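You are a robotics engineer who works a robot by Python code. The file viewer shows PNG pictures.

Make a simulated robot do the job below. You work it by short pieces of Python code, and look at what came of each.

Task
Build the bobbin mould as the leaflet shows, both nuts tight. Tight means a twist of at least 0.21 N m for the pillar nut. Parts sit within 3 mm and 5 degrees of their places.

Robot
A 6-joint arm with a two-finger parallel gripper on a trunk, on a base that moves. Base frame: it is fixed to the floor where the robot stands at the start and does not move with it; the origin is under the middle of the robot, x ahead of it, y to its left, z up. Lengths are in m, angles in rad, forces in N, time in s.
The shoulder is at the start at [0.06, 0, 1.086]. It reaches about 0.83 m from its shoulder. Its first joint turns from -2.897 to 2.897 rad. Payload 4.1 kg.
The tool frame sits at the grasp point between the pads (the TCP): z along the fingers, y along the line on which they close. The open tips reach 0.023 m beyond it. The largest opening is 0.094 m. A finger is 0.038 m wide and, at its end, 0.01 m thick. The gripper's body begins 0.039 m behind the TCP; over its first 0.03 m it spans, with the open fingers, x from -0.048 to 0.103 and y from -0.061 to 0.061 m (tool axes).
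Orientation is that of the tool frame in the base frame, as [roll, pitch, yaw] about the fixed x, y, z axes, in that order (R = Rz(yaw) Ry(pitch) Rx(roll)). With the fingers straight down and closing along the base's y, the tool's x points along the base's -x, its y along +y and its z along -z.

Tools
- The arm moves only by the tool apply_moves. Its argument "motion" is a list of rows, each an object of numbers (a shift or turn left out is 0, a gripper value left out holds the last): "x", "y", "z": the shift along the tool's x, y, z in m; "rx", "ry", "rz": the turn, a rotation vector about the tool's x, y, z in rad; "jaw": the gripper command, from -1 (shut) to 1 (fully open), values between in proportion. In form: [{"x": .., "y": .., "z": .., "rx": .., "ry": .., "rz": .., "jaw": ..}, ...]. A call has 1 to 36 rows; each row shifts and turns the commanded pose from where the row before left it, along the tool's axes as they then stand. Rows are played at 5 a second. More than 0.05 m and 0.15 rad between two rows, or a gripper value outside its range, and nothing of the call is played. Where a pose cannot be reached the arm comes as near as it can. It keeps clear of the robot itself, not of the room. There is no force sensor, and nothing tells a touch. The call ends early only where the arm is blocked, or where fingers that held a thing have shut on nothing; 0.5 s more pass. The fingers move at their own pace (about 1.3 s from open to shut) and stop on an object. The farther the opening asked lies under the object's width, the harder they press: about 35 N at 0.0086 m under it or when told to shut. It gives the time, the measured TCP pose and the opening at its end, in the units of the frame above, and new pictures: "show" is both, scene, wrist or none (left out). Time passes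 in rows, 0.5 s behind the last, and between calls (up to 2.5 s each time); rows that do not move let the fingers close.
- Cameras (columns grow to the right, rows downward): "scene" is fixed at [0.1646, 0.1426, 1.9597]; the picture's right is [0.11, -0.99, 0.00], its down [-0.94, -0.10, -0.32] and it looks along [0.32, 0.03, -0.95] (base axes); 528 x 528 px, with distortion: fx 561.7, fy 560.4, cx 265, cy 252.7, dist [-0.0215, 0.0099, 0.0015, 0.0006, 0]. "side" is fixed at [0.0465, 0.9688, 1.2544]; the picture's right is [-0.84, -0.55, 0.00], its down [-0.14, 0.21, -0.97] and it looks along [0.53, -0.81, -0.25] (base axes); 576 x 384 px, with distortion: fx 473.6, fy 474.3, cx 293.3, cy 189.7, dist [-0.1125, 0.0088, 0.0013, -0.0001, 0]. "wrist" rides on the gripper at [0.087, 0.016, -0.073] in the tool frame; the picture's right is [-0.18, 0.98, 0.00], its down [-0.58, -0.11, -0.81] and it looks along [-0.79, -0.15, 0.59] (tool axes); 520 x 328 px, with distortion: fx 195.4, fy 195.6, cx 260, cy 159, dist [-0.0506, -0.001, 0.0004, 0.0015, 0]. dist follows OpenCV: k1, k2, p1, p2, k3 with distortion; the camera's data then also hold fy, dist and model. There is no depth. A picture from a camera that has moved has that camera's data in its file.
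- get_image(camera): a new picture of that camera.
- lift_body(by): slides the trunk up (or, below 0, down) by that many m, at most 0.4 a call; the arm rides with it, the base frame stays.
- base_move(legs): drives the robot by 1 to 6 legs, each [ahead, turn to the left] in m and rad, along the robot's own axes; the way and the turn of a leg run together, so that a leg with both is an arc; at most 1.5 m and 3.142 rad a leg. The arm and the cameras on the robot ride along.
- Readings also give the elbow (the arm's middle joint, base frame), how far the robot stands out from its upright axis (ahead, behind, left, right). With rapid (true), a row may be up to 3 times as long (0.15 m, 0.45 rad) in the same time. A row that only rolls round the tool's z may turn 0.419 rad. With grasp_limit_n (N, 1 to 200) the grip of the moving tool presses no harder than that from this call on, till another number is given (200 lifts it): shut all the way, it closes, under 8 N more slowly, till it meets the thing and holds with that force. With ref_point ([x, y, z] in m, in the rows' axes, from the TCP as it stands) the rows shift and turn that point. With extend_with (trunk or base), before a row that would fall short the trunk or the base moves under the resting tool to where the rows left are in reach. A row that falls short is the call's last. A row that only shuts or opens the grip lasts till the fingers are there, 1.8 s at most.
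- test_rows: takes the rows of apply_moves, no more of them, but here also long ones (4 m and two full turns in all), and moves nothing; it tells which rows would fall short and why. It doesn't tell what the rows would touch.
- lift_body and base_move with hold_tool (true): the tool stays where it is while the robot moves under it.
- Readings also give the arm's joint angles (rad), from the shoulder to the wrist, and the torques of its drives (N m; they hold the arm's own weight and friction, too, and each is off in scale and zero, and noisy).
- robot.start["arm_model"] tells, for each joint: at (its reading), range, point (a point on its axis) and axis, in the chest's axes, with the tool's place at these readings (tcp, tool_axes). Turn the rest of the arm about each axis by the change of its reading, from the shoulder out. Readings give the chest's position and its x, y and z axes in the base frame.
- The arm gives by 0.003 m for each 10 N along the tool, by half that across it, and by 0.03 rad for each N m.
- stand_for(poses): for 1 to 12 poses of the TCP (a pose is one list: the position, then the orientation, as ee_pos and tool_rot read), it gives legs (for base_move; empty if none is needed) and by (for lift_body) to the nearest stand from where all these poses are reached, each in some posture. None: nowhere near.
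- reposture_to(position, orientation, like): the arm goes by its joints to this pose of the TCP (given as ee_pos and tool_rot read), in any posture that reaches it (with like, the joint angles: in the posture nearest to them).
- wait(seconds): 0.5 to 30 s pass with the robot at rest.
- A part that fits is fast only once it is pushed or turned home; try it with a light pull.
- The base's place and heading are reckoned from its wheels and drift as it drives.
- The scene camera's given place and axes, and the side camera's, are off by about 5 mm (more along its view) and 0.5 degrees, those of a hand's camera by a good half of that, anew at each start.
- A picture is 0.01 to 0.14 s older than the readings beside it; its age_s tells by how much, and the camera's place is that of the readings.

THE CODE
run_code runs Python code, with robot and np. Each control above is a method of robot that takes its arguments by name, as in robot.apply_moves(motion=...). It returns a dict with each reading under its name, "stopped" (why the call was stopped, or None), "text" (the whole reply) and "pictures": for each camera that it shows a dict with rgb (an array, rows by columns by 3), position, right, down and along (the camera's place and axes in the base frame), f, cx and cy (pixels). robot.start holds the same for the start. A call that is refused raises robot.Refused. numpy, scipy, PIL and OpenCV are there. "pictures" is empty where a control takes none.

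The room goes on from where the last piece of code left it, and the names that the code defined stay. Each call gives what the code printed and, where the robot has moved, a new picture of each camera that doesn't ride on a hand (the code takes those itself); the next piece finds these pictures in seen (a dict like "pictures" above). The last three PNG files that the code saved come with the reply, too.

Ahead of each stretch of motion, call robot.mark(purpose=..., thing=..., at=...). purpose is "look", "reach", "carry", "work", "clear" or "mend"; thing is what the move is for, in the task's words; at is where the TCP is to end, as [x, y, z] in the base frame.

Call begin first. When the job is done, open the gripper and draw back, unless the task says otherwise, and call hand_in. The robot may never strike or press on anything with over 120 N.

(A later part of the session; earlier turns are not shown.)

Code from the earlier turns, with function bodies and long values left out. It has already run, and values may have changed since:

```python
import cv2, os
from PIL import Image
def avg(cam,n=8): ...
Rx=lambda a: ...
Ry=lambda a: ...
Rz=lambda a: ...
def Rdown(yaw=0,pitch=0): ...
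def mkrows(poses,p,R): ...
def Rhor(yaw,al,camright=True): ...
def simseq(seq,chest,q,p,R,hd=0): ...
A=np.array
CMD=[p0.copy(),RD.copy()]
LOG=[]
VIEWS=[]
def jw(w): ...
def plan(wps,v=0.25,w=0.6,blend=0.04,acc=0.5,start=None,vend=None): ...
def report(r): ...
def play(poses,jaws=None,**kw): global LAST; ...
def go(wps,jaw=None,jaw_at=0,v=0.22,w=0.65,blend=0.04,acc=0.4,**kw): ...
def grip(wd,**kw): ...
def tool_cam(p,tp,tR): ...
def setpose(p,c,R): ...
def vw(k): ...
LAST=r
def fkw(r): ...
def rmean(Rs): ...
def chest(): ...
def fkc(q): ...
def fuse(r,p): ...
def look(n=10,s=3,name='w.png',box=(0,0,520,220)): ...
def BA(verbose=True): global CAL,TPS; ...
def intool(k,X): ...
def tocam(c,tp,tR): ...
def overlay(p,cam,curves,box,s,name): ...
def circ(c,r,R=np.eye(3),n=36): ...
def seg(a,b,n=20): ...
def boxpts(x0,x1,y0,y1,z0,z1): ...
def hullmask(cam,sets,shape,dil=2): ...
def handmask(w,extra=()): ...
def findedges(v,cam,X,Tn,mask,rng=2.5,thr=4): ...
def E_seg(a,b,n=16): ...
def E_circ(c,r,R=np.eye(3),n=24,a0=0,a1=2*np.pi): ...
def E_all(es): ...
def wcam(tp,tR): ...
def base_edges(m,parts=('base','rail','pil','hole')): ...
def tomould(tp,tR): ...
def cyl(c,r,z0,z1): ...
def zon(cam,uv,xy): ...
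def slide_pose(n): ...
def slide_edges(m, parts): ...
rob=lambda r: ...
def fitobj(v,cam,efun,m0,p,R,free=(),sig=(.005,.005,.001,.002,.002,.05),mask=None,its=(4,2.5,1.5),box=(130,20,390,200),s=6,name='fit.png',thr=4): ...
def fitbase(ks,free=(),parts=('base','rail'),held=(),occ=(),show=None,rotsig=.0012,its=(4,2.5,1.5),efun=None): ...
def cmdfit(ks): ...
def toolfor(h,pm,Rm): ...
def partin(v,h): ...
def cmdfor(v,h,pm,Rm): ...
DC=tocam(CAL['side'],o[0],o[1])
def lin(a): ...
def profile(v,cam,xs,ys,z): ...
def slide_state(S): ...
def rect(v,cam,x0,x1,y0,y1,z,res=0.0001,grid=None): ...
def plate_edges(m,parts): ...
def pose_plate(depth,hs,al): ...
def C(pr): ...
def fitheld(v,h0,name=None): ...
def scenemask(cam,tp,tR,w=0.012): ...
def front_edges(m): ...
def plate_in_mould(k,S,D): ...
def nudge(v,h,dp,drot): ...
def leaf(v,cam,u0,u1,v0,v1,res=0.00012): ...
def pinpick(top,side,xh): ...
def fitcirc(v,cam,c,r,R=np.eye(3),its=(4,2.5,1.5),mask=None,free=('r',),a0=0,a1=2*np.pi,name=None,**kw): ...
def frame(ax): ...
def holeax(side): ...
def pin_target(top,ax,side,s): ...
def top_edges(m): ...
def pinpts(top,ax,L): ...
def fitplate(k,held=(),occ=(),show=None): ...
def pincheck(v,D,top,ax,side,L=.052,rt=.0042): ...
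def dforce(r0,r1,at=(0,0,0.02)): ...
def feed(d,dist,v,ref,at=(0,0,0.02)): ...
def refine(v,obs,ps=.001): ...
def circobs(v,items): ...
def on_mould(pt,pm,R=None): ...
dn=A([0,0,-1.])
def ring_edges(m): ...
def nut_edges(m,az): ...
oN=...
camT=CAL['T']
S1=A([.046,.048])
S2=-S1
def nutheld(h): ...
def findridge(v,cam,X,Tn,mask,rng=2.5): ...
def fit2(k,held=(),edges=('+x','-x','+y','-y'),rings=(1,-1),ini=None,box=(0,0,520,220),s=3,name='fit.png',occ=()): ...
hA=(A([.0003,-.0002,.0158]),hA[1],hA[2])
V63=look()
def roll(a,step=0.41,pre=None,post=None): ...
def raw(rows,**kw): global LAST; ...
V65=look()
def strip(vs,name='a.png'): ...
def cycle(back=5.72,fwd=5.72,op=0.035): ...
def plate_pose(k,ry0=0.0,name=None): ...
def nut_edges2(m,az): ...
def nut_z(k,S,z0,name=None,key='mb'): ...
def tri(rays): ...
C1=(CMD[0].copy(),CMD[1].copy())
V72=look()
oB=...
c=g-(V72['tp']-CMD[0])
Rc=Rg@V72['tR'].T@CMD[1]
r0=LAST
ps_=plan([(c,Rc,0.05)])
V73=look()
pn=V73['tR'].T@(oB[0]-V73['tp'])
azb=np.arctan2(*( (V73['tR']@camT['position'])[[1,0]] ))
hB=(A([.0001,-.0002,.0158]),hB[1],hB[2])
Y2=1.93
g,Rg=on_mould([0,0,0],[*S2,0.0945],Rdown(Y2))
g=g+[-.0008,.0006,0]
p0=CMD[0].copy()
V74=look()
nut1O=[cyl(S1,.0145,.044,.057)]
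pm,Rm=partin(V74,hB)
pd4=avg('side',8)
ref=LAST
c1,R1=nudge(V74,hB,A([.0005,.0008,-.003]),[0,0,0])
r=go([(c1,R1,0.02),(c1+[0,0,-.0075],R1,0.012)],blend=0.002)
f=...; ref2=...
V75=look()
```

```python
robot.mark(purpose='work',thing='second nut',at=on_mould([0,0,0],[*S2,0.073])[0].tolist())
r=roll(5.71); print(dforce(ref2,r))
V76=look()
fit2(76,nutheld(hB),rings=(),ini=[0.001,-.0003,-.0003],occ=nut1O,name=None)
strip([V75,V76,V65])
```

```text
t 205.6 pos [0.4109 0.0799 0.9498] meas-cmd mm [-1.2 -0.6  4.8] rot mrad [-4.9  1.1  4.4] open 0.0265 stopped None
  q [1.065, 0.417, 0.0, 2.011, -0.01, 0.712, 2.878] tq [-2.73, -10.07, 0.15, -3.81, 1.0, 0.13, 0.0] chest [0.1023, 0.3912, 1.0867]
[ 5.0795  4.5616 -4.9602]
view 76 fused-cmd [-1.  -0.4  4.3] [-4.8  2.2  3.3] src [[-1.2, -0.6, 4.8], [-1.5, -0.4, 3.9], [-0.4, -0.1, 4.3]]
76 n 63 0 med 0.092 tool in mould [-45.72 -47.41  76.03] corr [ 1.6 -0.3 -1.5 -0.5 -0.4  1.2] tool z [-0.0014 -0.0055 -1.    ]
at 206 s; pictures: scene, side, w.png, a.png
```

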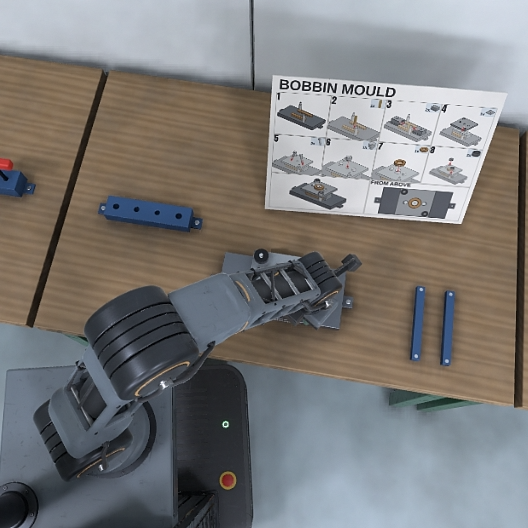

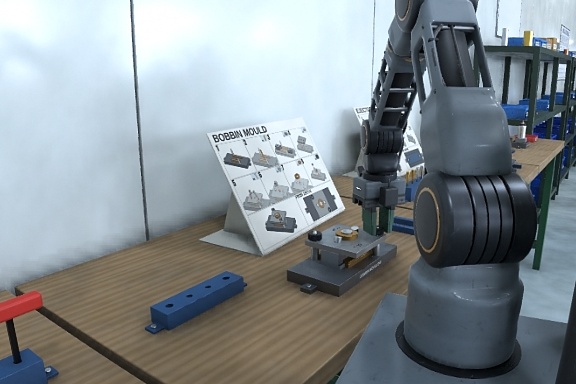

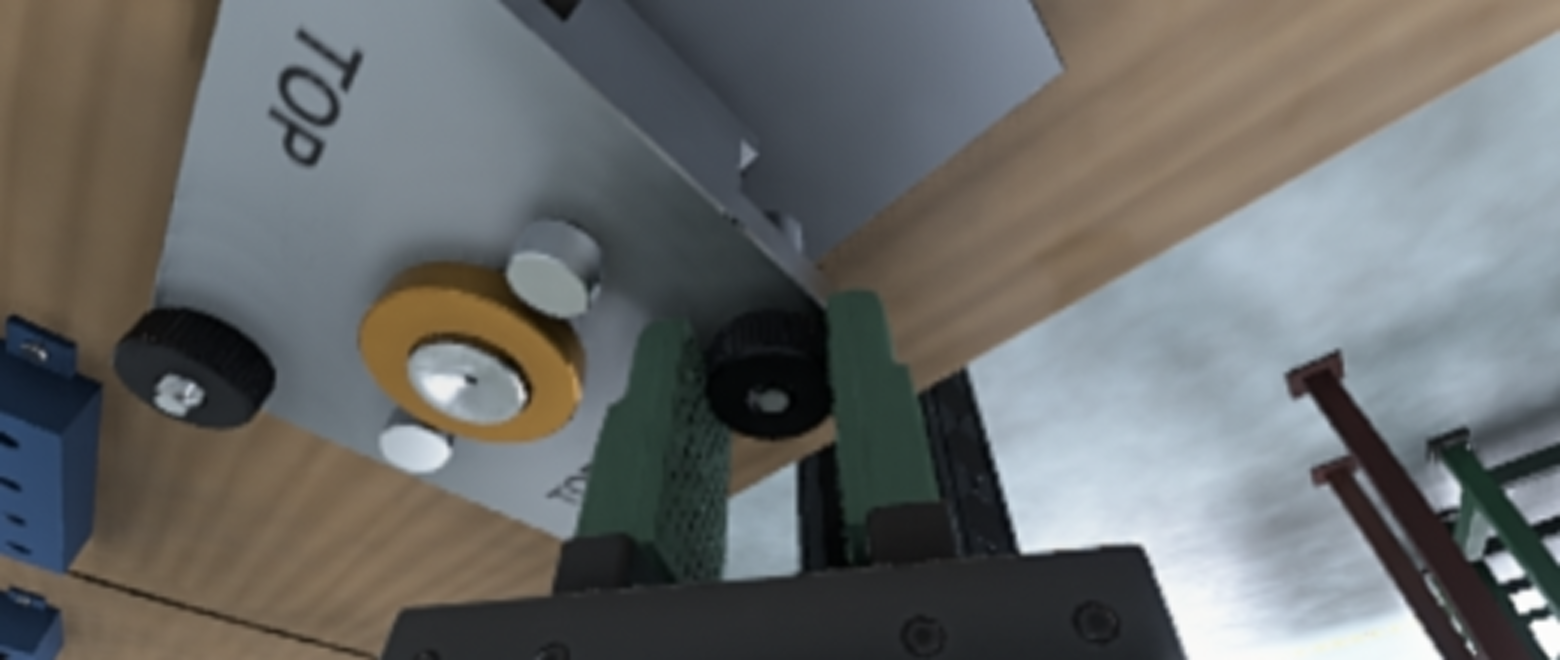

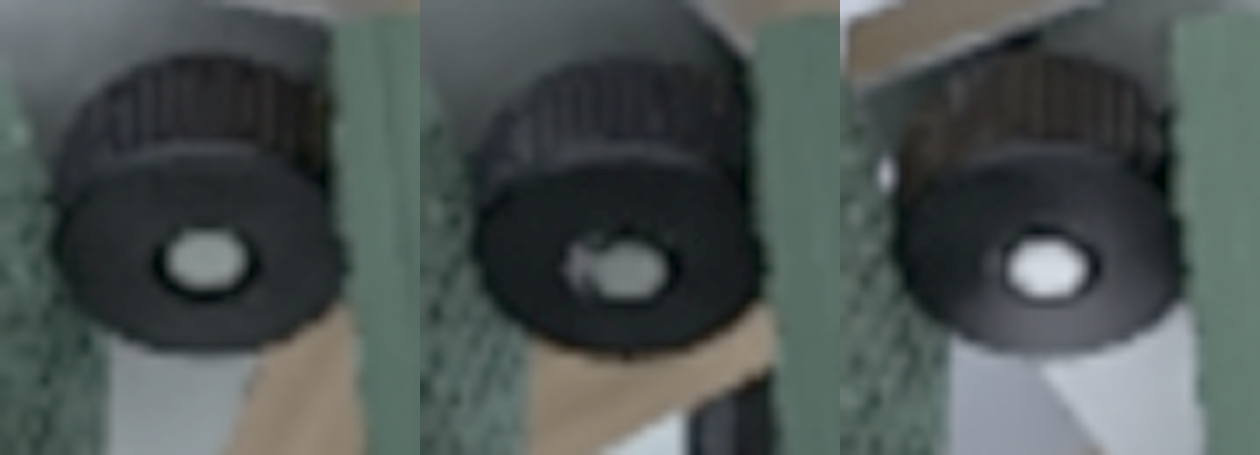

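```python
for i in range(3):
    r=cycle(); print(dforce(ref2,r))
    v=look(); fit2(len(VIEWS)-1,nutheld(hB),rings=(),ini=[0.001,-.0003,-.001],occ=nut1O,name=None); nut_z(len(VIEWS)-1,S2,.0597-.00114*i,None,'m')
    if r['joint torques'][-1]>0.13 or r['stopped']: break
strip(VIEWS[-3:])
pd5=avg('side',10)
im=np.concatenate([cv2.resize(v['rgb'][220:270,300:392],None,fx=10,fy=10,interpolation=cv2.INTER_CUBIC) for v in (pd4,pd5)],0); Image.fromarray(im).save('d.png')
```

```text
t 213.3 pos [0.4116 0.0798 0.9454] meas-cmd mm [-0.5 -0.7  0.4] rot mrad [ 1.1  9.2 -7.6] open 0.0265 stopped None
  q [1.066, 0.429, 0.0, 2.009, -0.009, 0.709, 2.885] tq [-2.23, -13.62, 0.17, -5.78, 0.66, -0.16, 0.04] chest [0.1024, 0.3921, 1.087]
[4.4111 2.4722 2.2342]
view 77 fused-cmd [-1.  -0.6 -0.1] [ 1.2  7.6 -7.1] src [[-0.5, -0.7, 0.4], [-1.6, -1.1, -0.6], [-0.8, -0.1, -0.1]]
77 n 64 0 med 0.127 tool in mould [-45.84 -47.74  72.23] corr [ 1.4 -0.4 -0.9 -0.5 -0.5  1.2] tool z [-0.0072  0.0002 -1.    ]
n 32 med 0.205 {} p [-0.0456 -0.0479  0.0594] rot [0.0012 0.0004 0.    ]
t 221.2 pos [0.412  0.0795 0.9456] meas-cmd mm [-0.1 -1.   0.6] rot mrad [ 0.1  6.2 -5.6] open 0.0267 stopped None
  q [1.066, 0.429, 0.0, 2.007, -0.007, 0.71, 2.882] tq [-2.34, -13.77, 0.15, -5.65, 0.69, -0.11, 0.01] chest [0.1025, 0.3922, 1.087]
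[4.3751 2.8792 2.5099]
view 78 fused-cmd [-0.5 -0.9  0.2] [ 0.9  5.6 -5.1] src [[-0.1, -1.0, 0.6], [-1.3, -1.5, -0.4], [-0.2, -0.4, 0.4]]
78 n 62 0 med 0.154 tool in mould [-45.57 -47.62  72.31] corr [ 1.2  0.  -1.1 -0.7 -0.6  1.8] tool z [-0.005  -0.0002 -1.    ]
n 35 med 0.183 {} p [-0.0456 -0.0477  0.0583] rot [ 0.0009 -0.0003 -0.    ]
t 228.9 pos [0.4111 0.0805 0.9464] meas-cmd mm [-1.   0.   1.4] rot mrad [ 0.1  6.2 -5.6] open 0.0266 stopped None
  q [1.066, 0.428, 0.0, 2.009, -0.007, 0.709, 2.882] tq [-2.21, -13.6, 0.06, -5.83, 0.7, -0.11, 0.02] chest [0.1025, 0.3922, 1.087]
[4.3946 2.6797 2.4789]
view 79 fused-cmd [-0.7  0.   0.5] [ 0.8  5.8 -5.7] src [[-1.0, 0.0, 1.4], [-0.4, 0.0, -0.1], [-0.5, -0.0, 0.3]]
79 n 61 0 med 0.167 tool in mould [-45.76 -47.47  72.58] corr [ 1.2 -0.8 -1.1 -0.7 -0.7  1.7] tool z [-0.0051 -0.0003 -1.    ]
n 33 med 0.175 {} p [-0.0455 -0.0478  0.057 ] rot [ 0.0011 -0.0001 -0.    ]
at 229 s; pictures: scene, side, w.png, a.png, d.png
```

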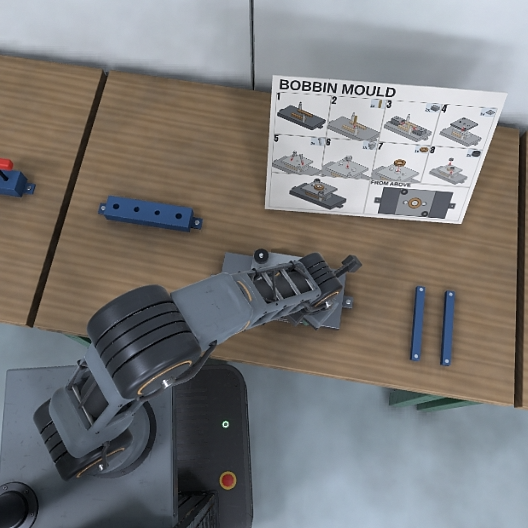

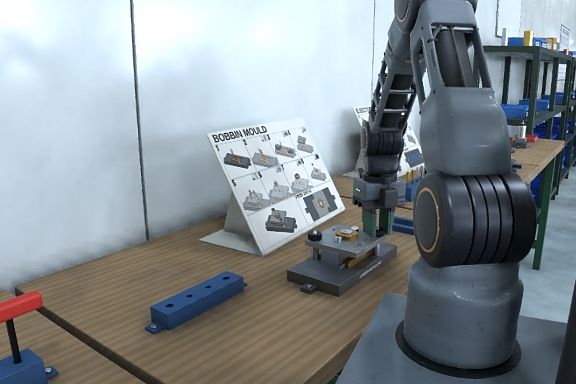

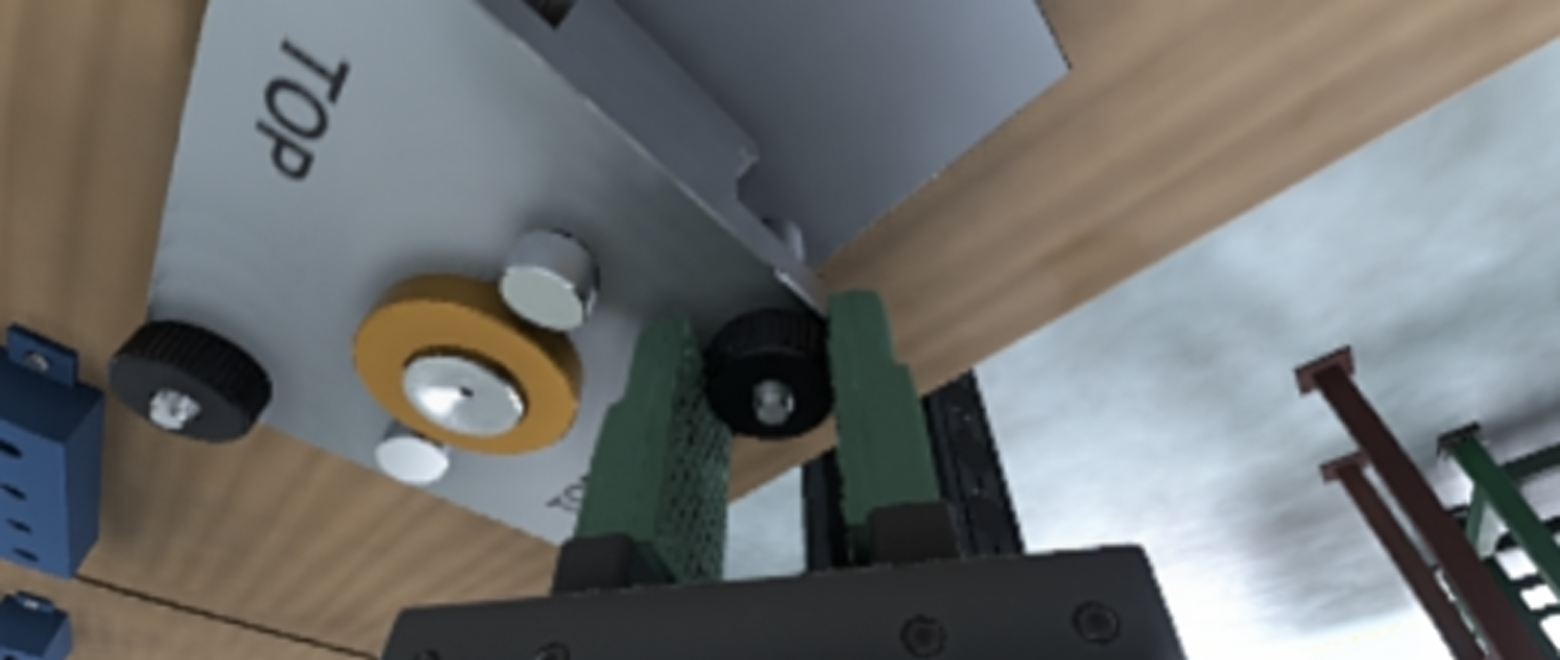

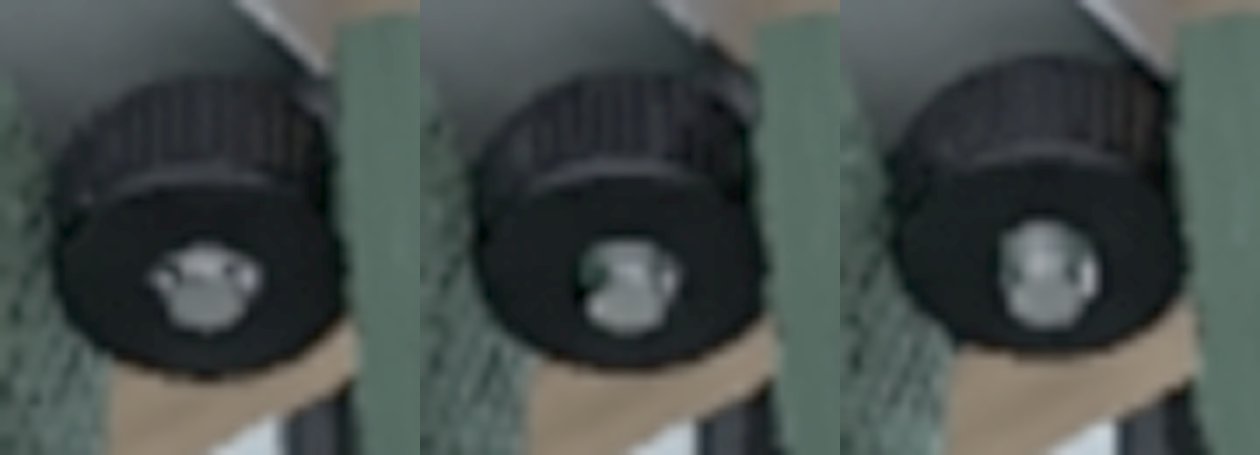

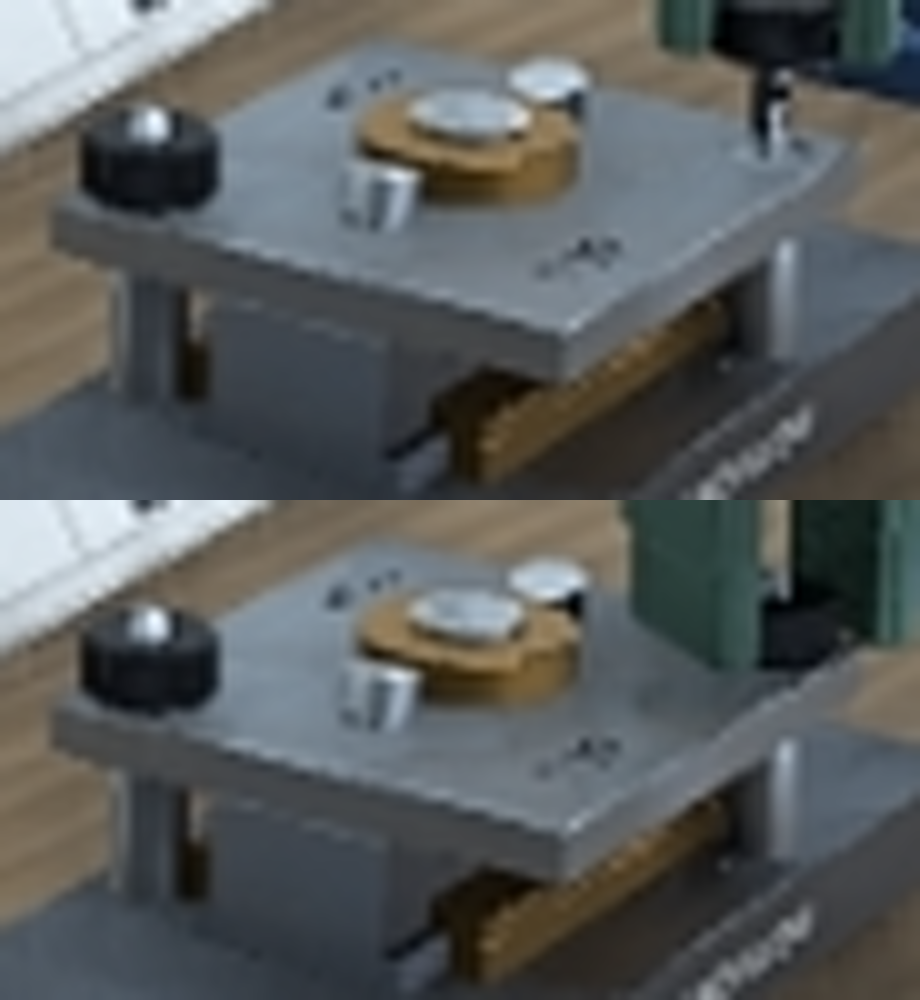

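```python
r=cycle(back=5.3,fwd=2.4); tot=2.4; TQ=[(tot,r['joint torques'][-1])]
while r['joint torques'][-1]<0.30 and tot<5.0 and not r['stopped']:
    r=roll(0.3); tot+=0.3; TQ.append((round(tot,2),r['joint torques'][-1]))
print(TQ)
V80=look()
pd6=avg('side',10)
im=np.concatenate([cv2.resize(v['rgb'][220:270,300:392],None,fx=10,fy=10,interpolation=cv2.INTER_CUBIC) for v in (pd5,pd6)],0); Image.fromarray(im).save('d.png')
```

```text
t 234.9 pos [0.4122 0.0785 0.9447] meas-cmd mm [ 0.1 -2.  -0.3] rot mrad [-7.3  2.5 -0.6] open 0.0268 stopped None
  q [1.065, 0.426, 0.0, 2.011, -0.01, 0.702, -0.019] tq [-1.58, -13.13, 0.12, -3.74, 0.97, 0.94, 0.14] chest [0.1028, 0.3919, 1.087]
t 235.5 pos [0.4122 0.0805 0.9442] meas-cmd mm [ 0.1  0.  -0.8] rot mrad [-1.8  4.2  7.4] open 0.0265 stopped None
  q [1.065, 0.424, 0.0, 2.012, -0.012, 0.705, 0.276] tq [-1.51, -13.65, 0.1, -5.13, 1.05, 0.2, 0.3] chest [0.1025, 0.3921, 1.087]
[(2.4, 0.14), (2.7, 0.3)]
view 80 fused-cmd [-0.4  0.   0.3] [-3.8  5.   7.1] src [[0.1, 0.0, -0.8], [-0.6, 0.3, 0.6], [-0.6, -0.2, 1.2]]
at 236 s; pictures: scene, side, w.png, d.png
```

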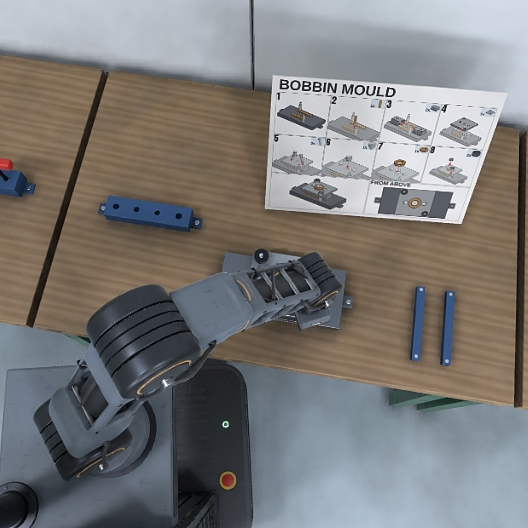

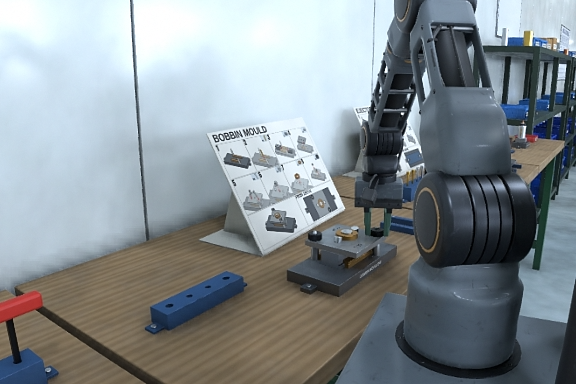

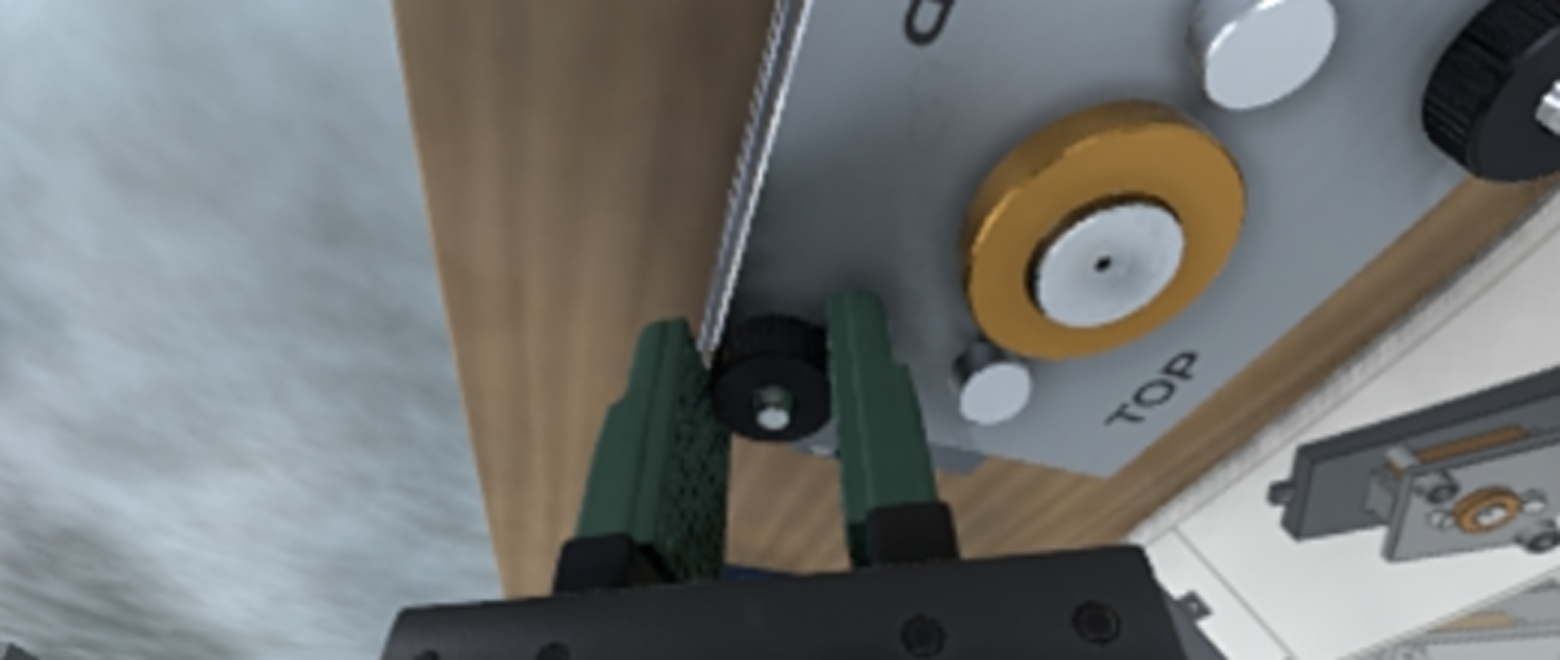

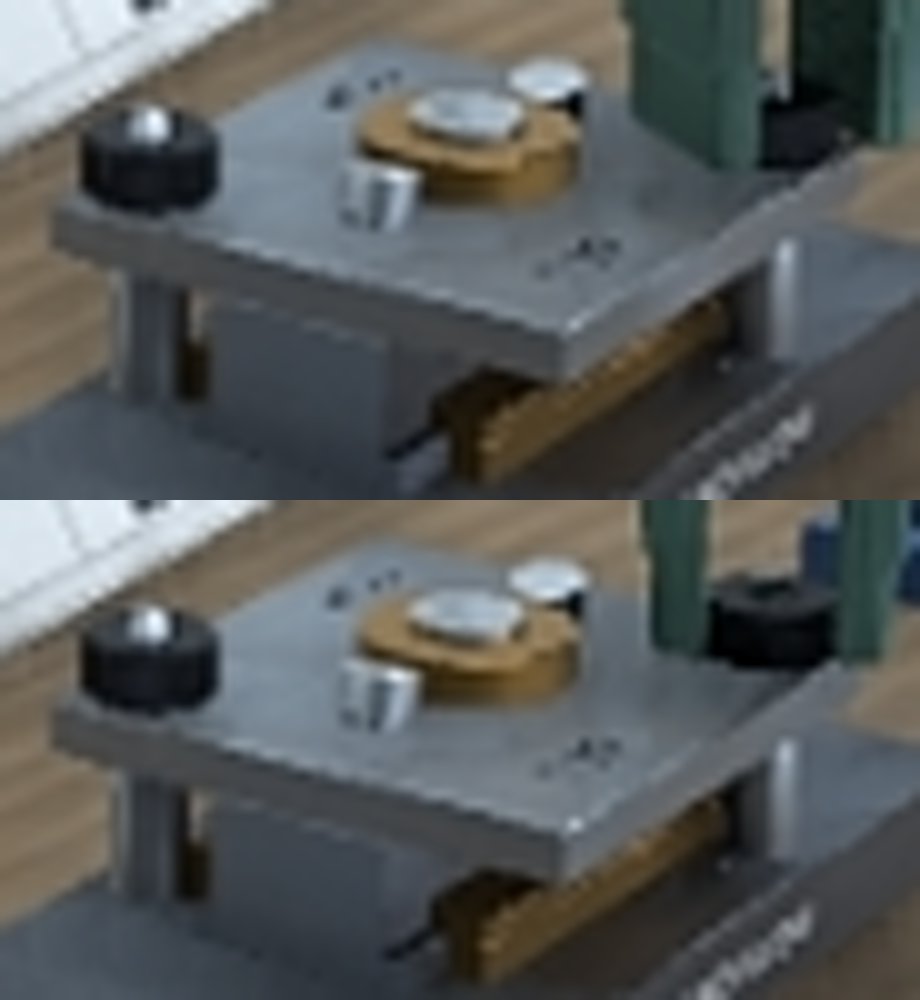

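```python
r=roll(0.25); tot+=.25; TQ.append((round(tot,2),r['joint torques'][-1]))
V81=look()
strip([V79 if 'V79' in globals() else VIEWS[79],V80,V81])
print(TQ)
print([ (l[2]['joint torques'][-1]) for l in LOG[-32:]])
```

```text
t 236.2 pos [0.4125 0.0813 0.9453] meas-cmd mm [0.4 0.8 0.3] rot mrad [-1.8  5.4 -2.6] open 0.0266 stopped None
  q [1.065, 0.422, 0.0, 2.014, -0.009, 0.705, 0.532] tq [-0.42, -13.54, 0.19, -4.97, 0.78, 0.05, 0.23] chest [0.1029, 0.3922, 1.087]
view 81 fused-cmd [-0.3  0.5  1. ] [-2.9  4.8 -2. ] src [[0.4, 0.8, 0.3], [-0.5, 0.3, 1.1], [-0.7, 0.4, 1.5]]
[(2.4, 0.14), (2.7, 0.3), (2.95, 0.23)]
[-0.03, -0.04, -0.01, -0.04, 0.01, 0.03, -0.02, 0.03, 0.03, -0.01, -0.03, 0.01, 0.03, 0.04, 0.04, 0.02, 0.02, 0.1, 0.14, -0.03, 0.02, -0.01, 0.02, 0.03, -0.01, 0.0, 0.04, 0.01, 0.02, 0.14, 0.3, 0.23]
at 236 s; pictures: scene, side, w.png, a.png
```

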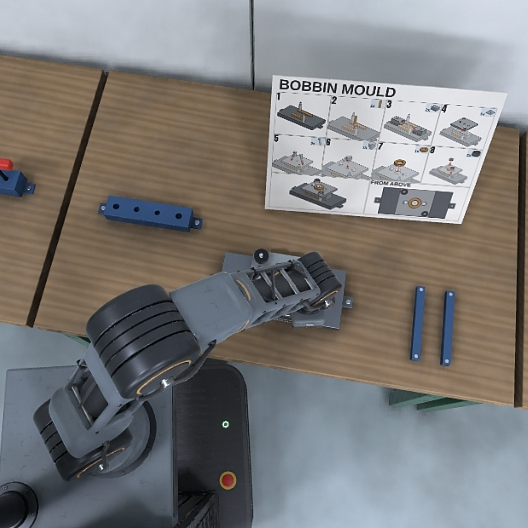

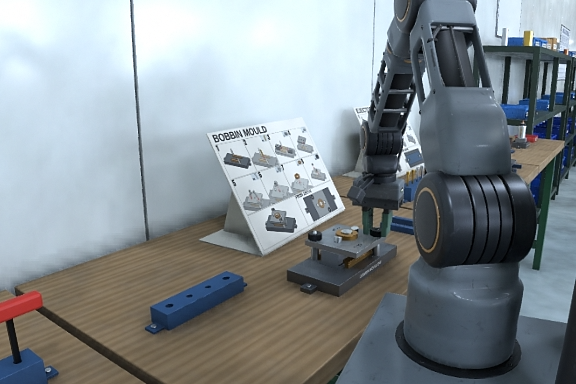

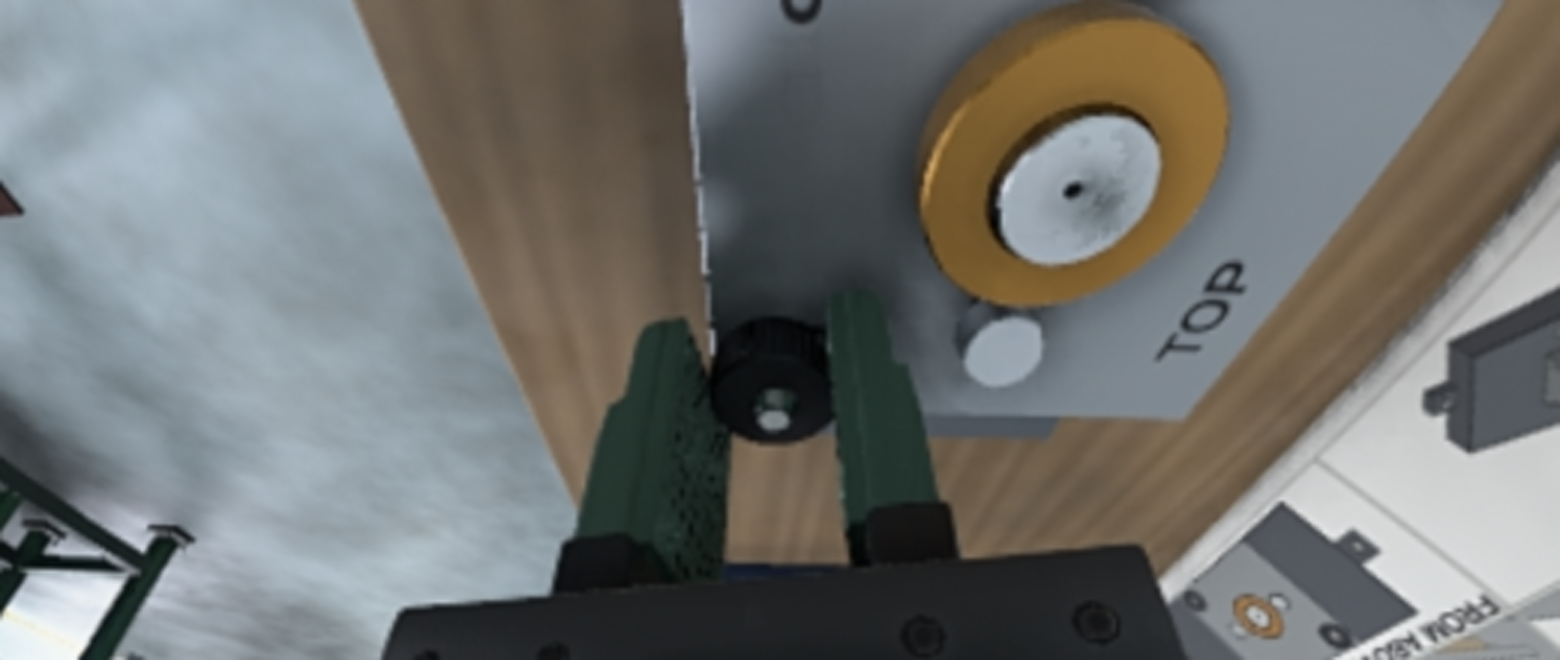

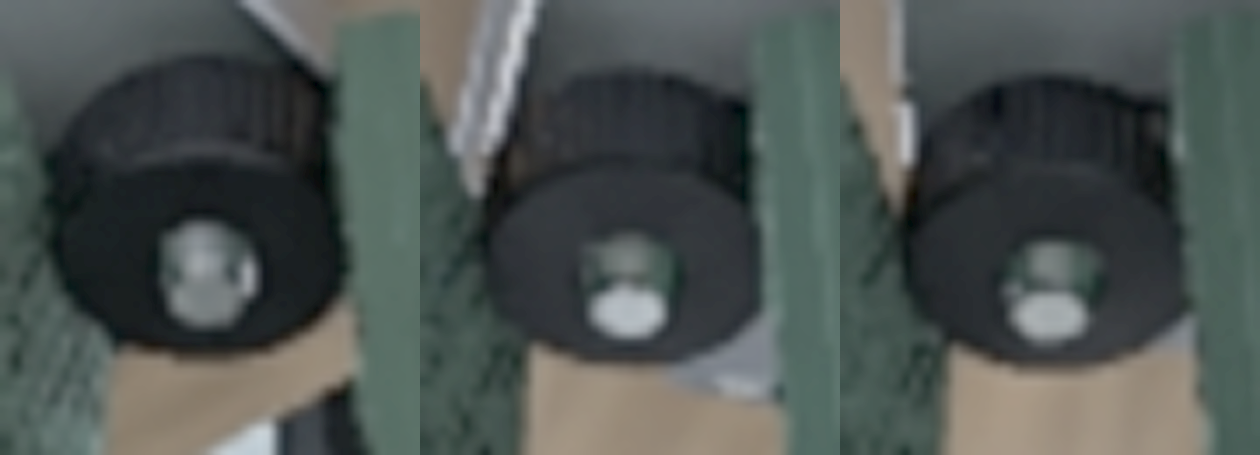

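```python
for i in range(2):
    r=robot.wait(seconds=0.5); print(r['t'],r['joint torques'],r['opening'],r['joint angles'])
def big(vs,name,box=(232,100,284,152),s=12,gain=3.0):
    x0,y0,x1,y1=box
    im=np.concatenate([cv2.resize(v['rgb'][y0:y1,x0:x1],None,fx=s,fy=s,interpolation=cv2.INTER_LANCZOS4) for v in vs],1); Image.fromarray(np.clip(im*gain,0,255).astype(np.uint8)).save(name)
big([V80,V81],'a.png',gain=6.)
pd7=avg('side',16)
d=np.concatenate([(a['rgb'].astype(float)-b['rgb'].astype(float))[220:270,300:392] for a,b in((pd6,pd5),(pd7,pd6))],0); Image.fromarray(cv2.resize(np.clip(128+4*d,0,255).astype(np.uint8),None,fx=10,fy=10,interpolation=cv2.INTER_CUBIC)).save('d.png')
```

```text
236.7 [-0.49, -13.3, 0.1, -5.27, 0.81, 0.07, 0.04] 0.0265 [1.065, 0.422, 0.0, 2.014, -0.007, 0.705, 0.534]
237.2 [-0.57, -13.39, 0.09, -5.38, 0.4, 0.11, 0.26] 0.0265 [1.065, 0.422, 0.0, 2.016, -0.007, 0.705, 0.534]
at 237 s; pictures: scene, side, a.png, d.png
```

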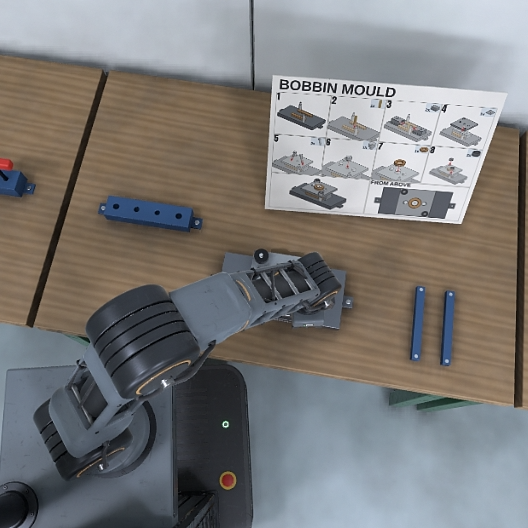

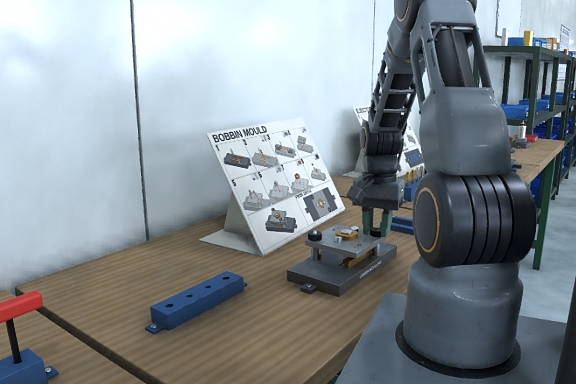

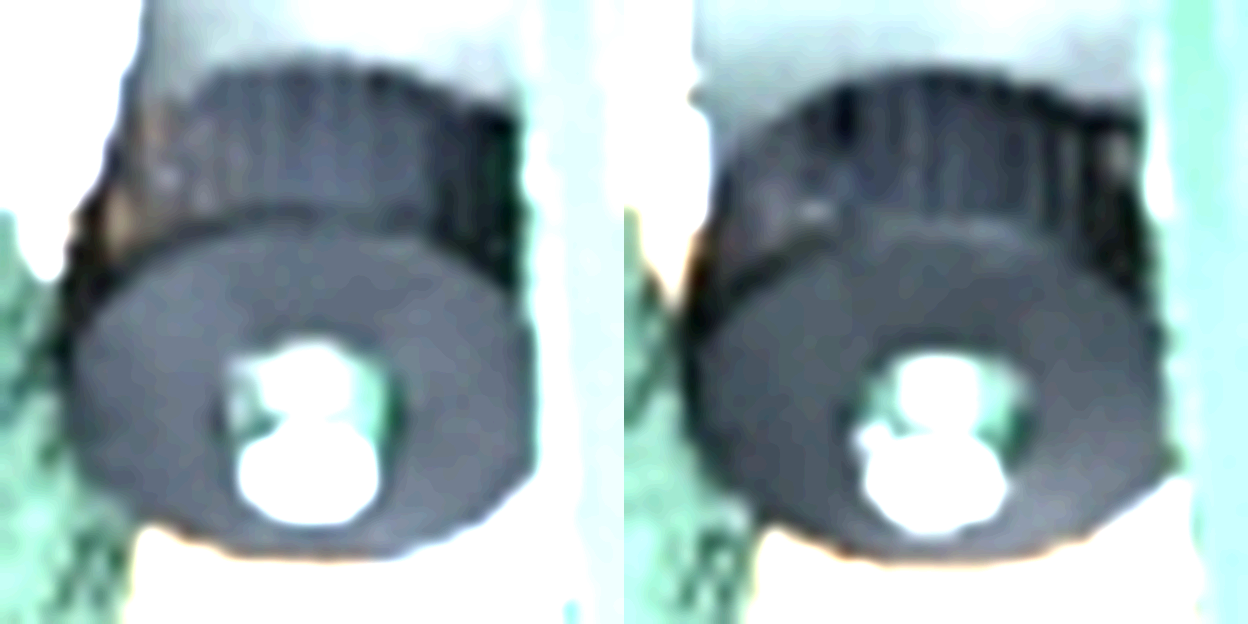

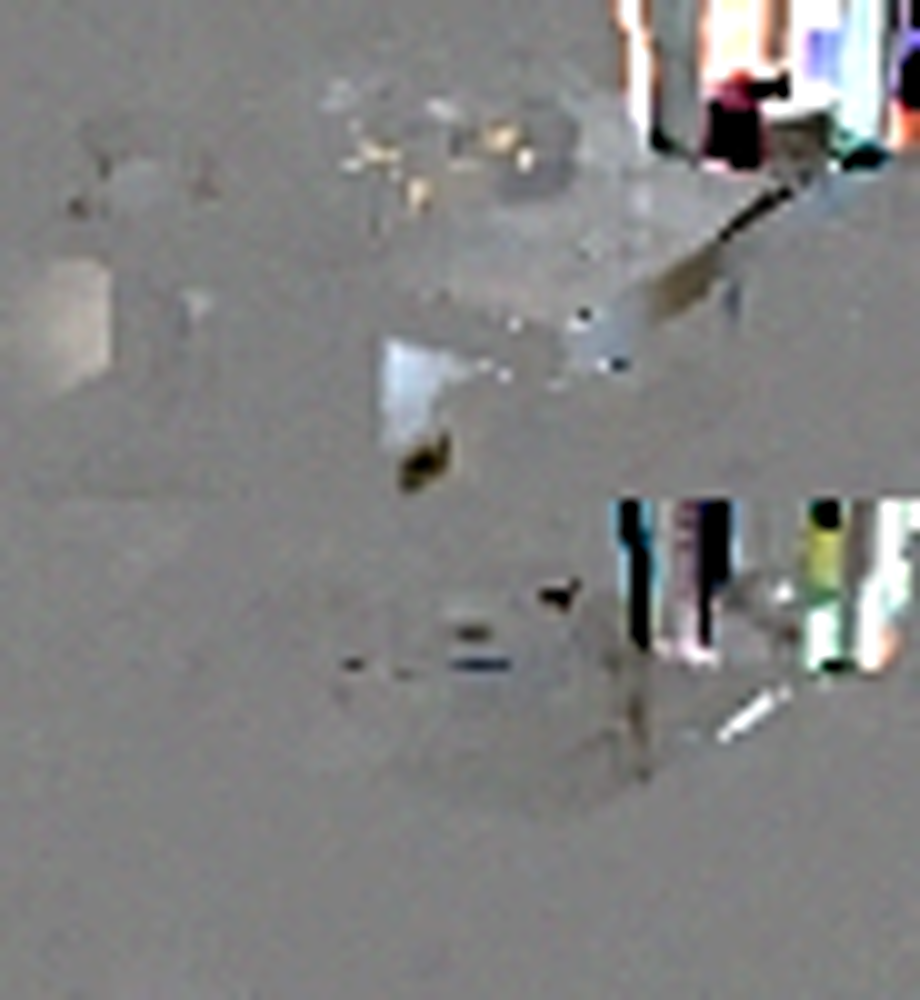

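```python
def protr(k,z0,p0,show=None):
    v=VIEWS[k]; Rn=Rx(np.pi)   # nut up = -tool z
    d=Rn.T@camT['position']; az=np.arctan2(d[1],d[0])
    import io,contextlib
    with contextlib.redirect_stdout(io.StringIO()):
        nm=np.zeros((328,520),np.uint8)
        c=fitobj(v,camT,lambda m:E_circ([0,0,0],m['r'],n=40,a0=az+1.3,a1=az+5.0),dict(r=.00305),A([0,0,z0]),Rn,sig=(.004,.004,1e-5,1e-5,1e-5,1e-5),its=(2,1.5,1.),mask=nm,name=None)[0]
        o=fitobj(v,camT,lambda m:E_circ([0,0,0],m['ro']-.0007,n=40,a0=az+2.3,a1=az+4.0),oN[2],c+[0,0,p0],Rn,sig=(1e-5,.0002,.004,1e-5,1e-5,1e-5),its=(2.5,1.5),name=None)[0]
        o2=fitobj(v,camT,lambda m:E_circ([0,0,-m['t']+.0005],m['ro'],n=40,a0=az-.8,a1=az+.8),oN[2],o,Rn,sig=(1e-5,.0002,.004,1e-5,1e-5,1e-5),its=(1.5,1.),name=None)[0]
    print(k,'tip',np.round(c*1e3,2),'protrusion top-edge',round((o[2]-c[2])*1e3,2),'bottom-edge',round((o2[2]-c[2])*1e3,2),'open',v['open'])
for k,z,p in((63,78,0),(64,77.4,.3),(65,76.8,.8),(66,73.1,.8),(67,72.2,2),(68,71.7,3),(69,72.1,4.2),(70,72.2,5),(71,72.9,4.6),(75,77.7,0),(76,76.5,.8),(77,72.5,2),(78,72.6,3),(79,72.9,4.2),(80,72.5,4.6),(81,72.8,4.7)):
    protr(k,(z-61.5)*1e-3,p*1e-3)
```

```text
63 tip [ 0.17 -0.38 16.5 ] protrusion top-edge -0.25 bottom-edge 0.18 open 0.0265
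64 tip [ 0.2  -0.43 15.9 ] protrusion top-edge 0.25 bottom-edge 0.32 open 0.0265
65 tip [-0.02 -0.31 15.3 ] protrusion top-edge 0.83 bottom-edge 1.19 open 0.0265
66 tip [-0.36 -0.31 11.6 ] protrusion top-edge 0.56 bottom-edge 0.78 open 0.0269
67 tip [-0.67 -0.37 10.7 ] protrusion top-edge 1.63 bottom-edge 1.89 open 0.0269
68 tip [ 0.16 -0.39 10.2 ] protrusion top-edge 2.99 bottom-edge 3.9 open 0.0267
69 tip [-0.16 -0.4  10.6 ] protrusion top-edge 4.11 bottom-edge 4.61 open 0.0267
70 tip [-0.66 -0.46 10.7 ] protrusion top-edge 5.18 bottom-edge 6.07 open 0.0266
71 tip [-0.85 -0.56 11.4 ] protrusion top-edge 4.58 bottom-edge 4.9 open 0.0266
75 tip [ 0.22 -0.37 16.2 ] protrusion top-edge -0.13 bottom-edge -0.05 open 0.0265
76 tip [ 0.02 -0.19 15.  ] protrusion top-edge 0.75 bottom-edge 1.01 open 0.0265
77 tip [ 0.31 -0.35 11.  ] protrusion top-edge 1.79 bottom-edge 2.14 open 0.0265
78 tip [-0.09 -0.35 11.1 ] protrusion top-edge 2.99 bottom-edge 3.11 open 0.0267
79 tip [ 0.24 -0.31 11.4 ] protrusion top-edge 4.26 bottom-edge 4.55 open 0.0266
80 tip [-0.84 -0.32 11.  ] protrusion top-edge 4.67 bottom-edge 4.3 open 0.0265
81 tip [-1.62 -0.36 11.3 ] protrusion top-edge 4.4 bottom-edge 4.18 open 0.0266
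at 237 s; pictures: none, as the robot has not moved
```

```python
for i in range(3):
    r=raw([dict(rz=0.04)],grasp_limit_n=200); tot+=.04; TQ.append((round(tot,2),r['joint torques'][-1]))
print(TQ)
V82=look(); protr(82,.0113,.0046)
```

```text
t 237.8 pos [0.4126 0.0813 0.9453] meas-cmd mm [0.5 0.8 0.3] rot mrad [0.6 3.7 0.4] open 0.0268 stopped None
  q [1.065, 0.424, 0.0, 2.012, -0.007, 0.709, 0.565] tq [-0.35, -13.17, 0.07, -5.98, 0.7, -0.12, 0.33] chest [0.1027, 0.3924, 1.087]
t 238.2 pos [0.4127 0.0812 0.9454] meas-cmd mm [0.6 0.7 0.4] rot mrad [0.6 6.6 9.4] open 0.0268 stopped None
  q [1.065, 0.426, 0.0, 2.011, -0.009, 0.71, 0.604] tq [-0.33, -13.03, 0.01, -6.15, 0.65, -0.06, 0.34] chest [0.1027, 0.3924, 1.087]
t 238.6 pos [0.4127 0.081  0.9454] meas-cmd mm [0.6 0.5 0.4] rot mrad [ 2.   1.6 11.4] open 0.0269 stopped None
  q [1.066, 0.424, 0.0, 2.012, -0.002, 0.709, 0.63] tq [0.05, -13.54, 0.17, -5.52, 0.75, -0.16, 0.36] chest [0.1028, 0.3924, 1.087]
[(2.4, 0.14), (2.7, 0.3), (2.95, 0.23), (2.99, 0.33), (3.03, 0.34), (3.07, 0.36)]
view 82 fused-cmd [-0.2  0.4  0.6] [ 2.1  3.  12.5] src [[0.6, 0.5, 0.4], [-0.8, -0.1, 0.1], [-0.5, 0.8, 1.2]]
82 tip [-1.48 -0.32 11.3 ] protrusion top-edge 4.49 bottom-edge 4.25 open 0.0269
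at 239 s; pictures: scene, side, w.png
```

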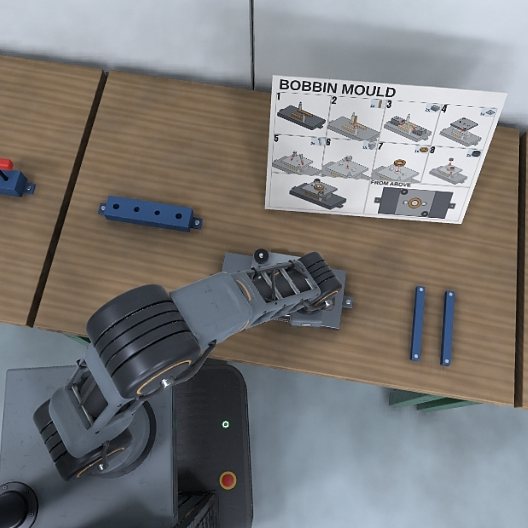

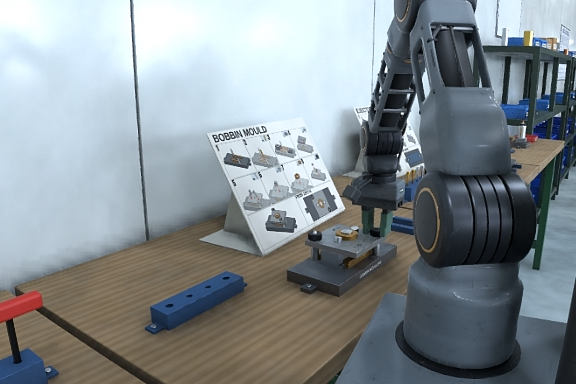

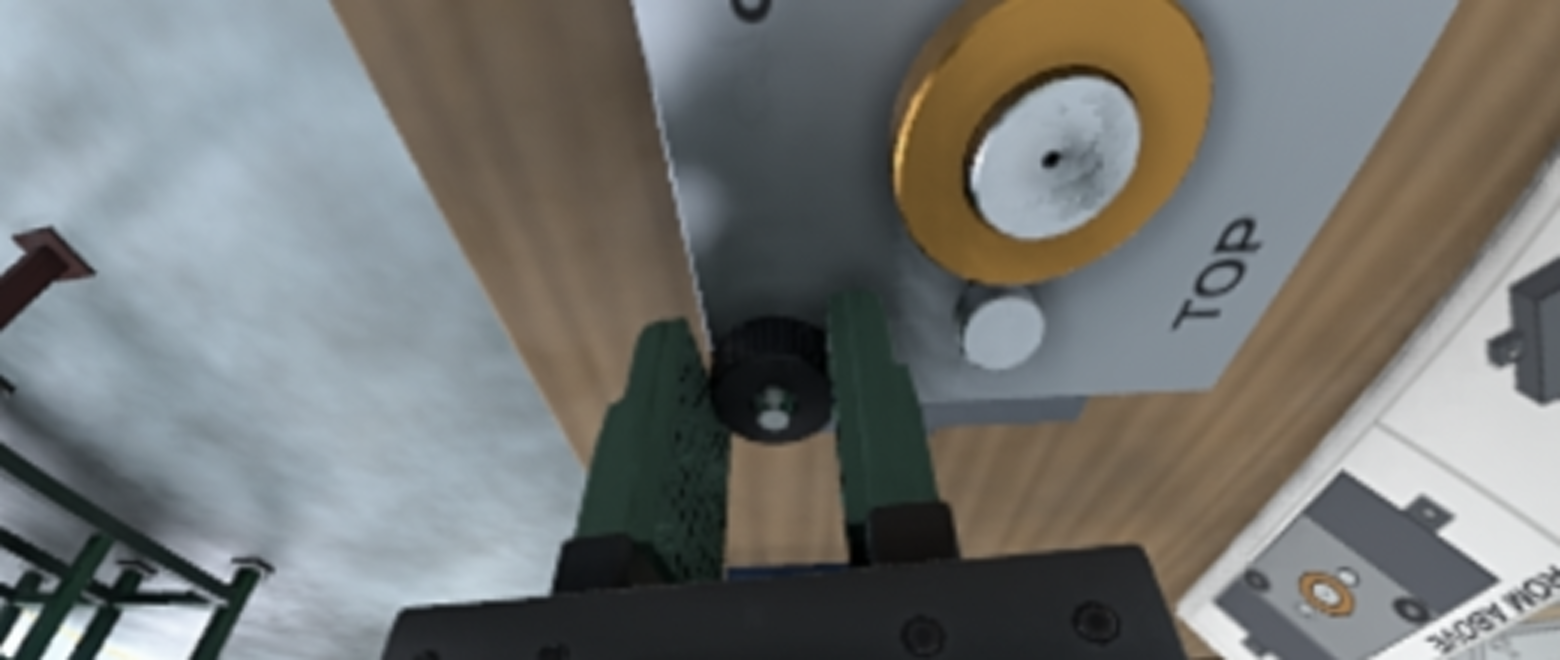

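```python
p0,R0=CMD[0].copy(),CMD[1].copy(); C2=(p0,R0)
g=C1[0]+[-.0003,-.0005,0]; Rg=C1[1]@Rz(0.4)
robot.mark(purpose='reach',thing='first nut',at=g.tolist())
pl=plan([(p0+[0,0,0.042],R0,0.10),(g+[0,0,0.042],Rg),(g+[0,0,0.018],Rg,0.06),(g,Rg,0.04)],0.2,0.72,0.02,0.4)
print(np.round([a[0] for a in pl],4))
r=play([(p0,R0)]+pl,[jw(0.042)]+[None]*len(pl))
V83=look()
fit2(83,nutheld(hA),rings=(),ini=[0.001,0,-.0005],occ=[cyl(S2,.0145,.044,.057)]+nut1O,name=None)
protr(83,V83['m'][0][2]-.0615,.0046)
```

```text
[[0.4121 0.0805 0.9529]
 [0.4123 0.0806 0.9724]
 [0.4231 0.0905 0.9869]
 [0.4378 0.104  0.9867]
 [0.4525 0.1175 0.9865]
 [0.4672 0.1309 0.9864]
 [0.4819 0.1444 0.9862]
 [0.4967 0.1579 0.986 ]
 [0.5086 0.1689 0.9801]
 [0.5091 0.1693 0.9678]
 [0.5091 0.1693 0.9579]
 [0.5091 0.1693 0.9498]
 [0.5091 0.1693 0.9439]]
t 242.2 pos [0.5092 0.1695 0.944 ] meas-cmd mm [0.1 0.2 0.1] rot mrad [-1.1 -0.5 -3.6] open 0.0417 stopped None
  q [0.747, 0.452, 0.0, 1.972, -0.002, 0.716, 0.024] tq [0.55, -12.92, -0.01, -4.82, 0.05, 0.03, -0.04] chest [0.1029, 0.3926, 1.087]
view 83 fused-cmd [-0.1  0.1  0.5] [-1.7 -0.7 -3.2] src [[0.1, 0.2, 0.1], [-0.1, -0.3, 0.8], [-0.1, 0.4, 0.7]]
83 n 69 0 med 0.142 tool in mould [44.72 48.72 72.05] corr [ 0.1  0.3 -0.6  0.8 -0.2  0.8] tool z [ 0.001  -0.0009 -1.    ]
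83 tip [-1.38 -0.66 10.55] protrusion top-edge 4.59 bottom-edge 4.65 open 0.0417
at 242 s; pictures: scene, side, w.png
```

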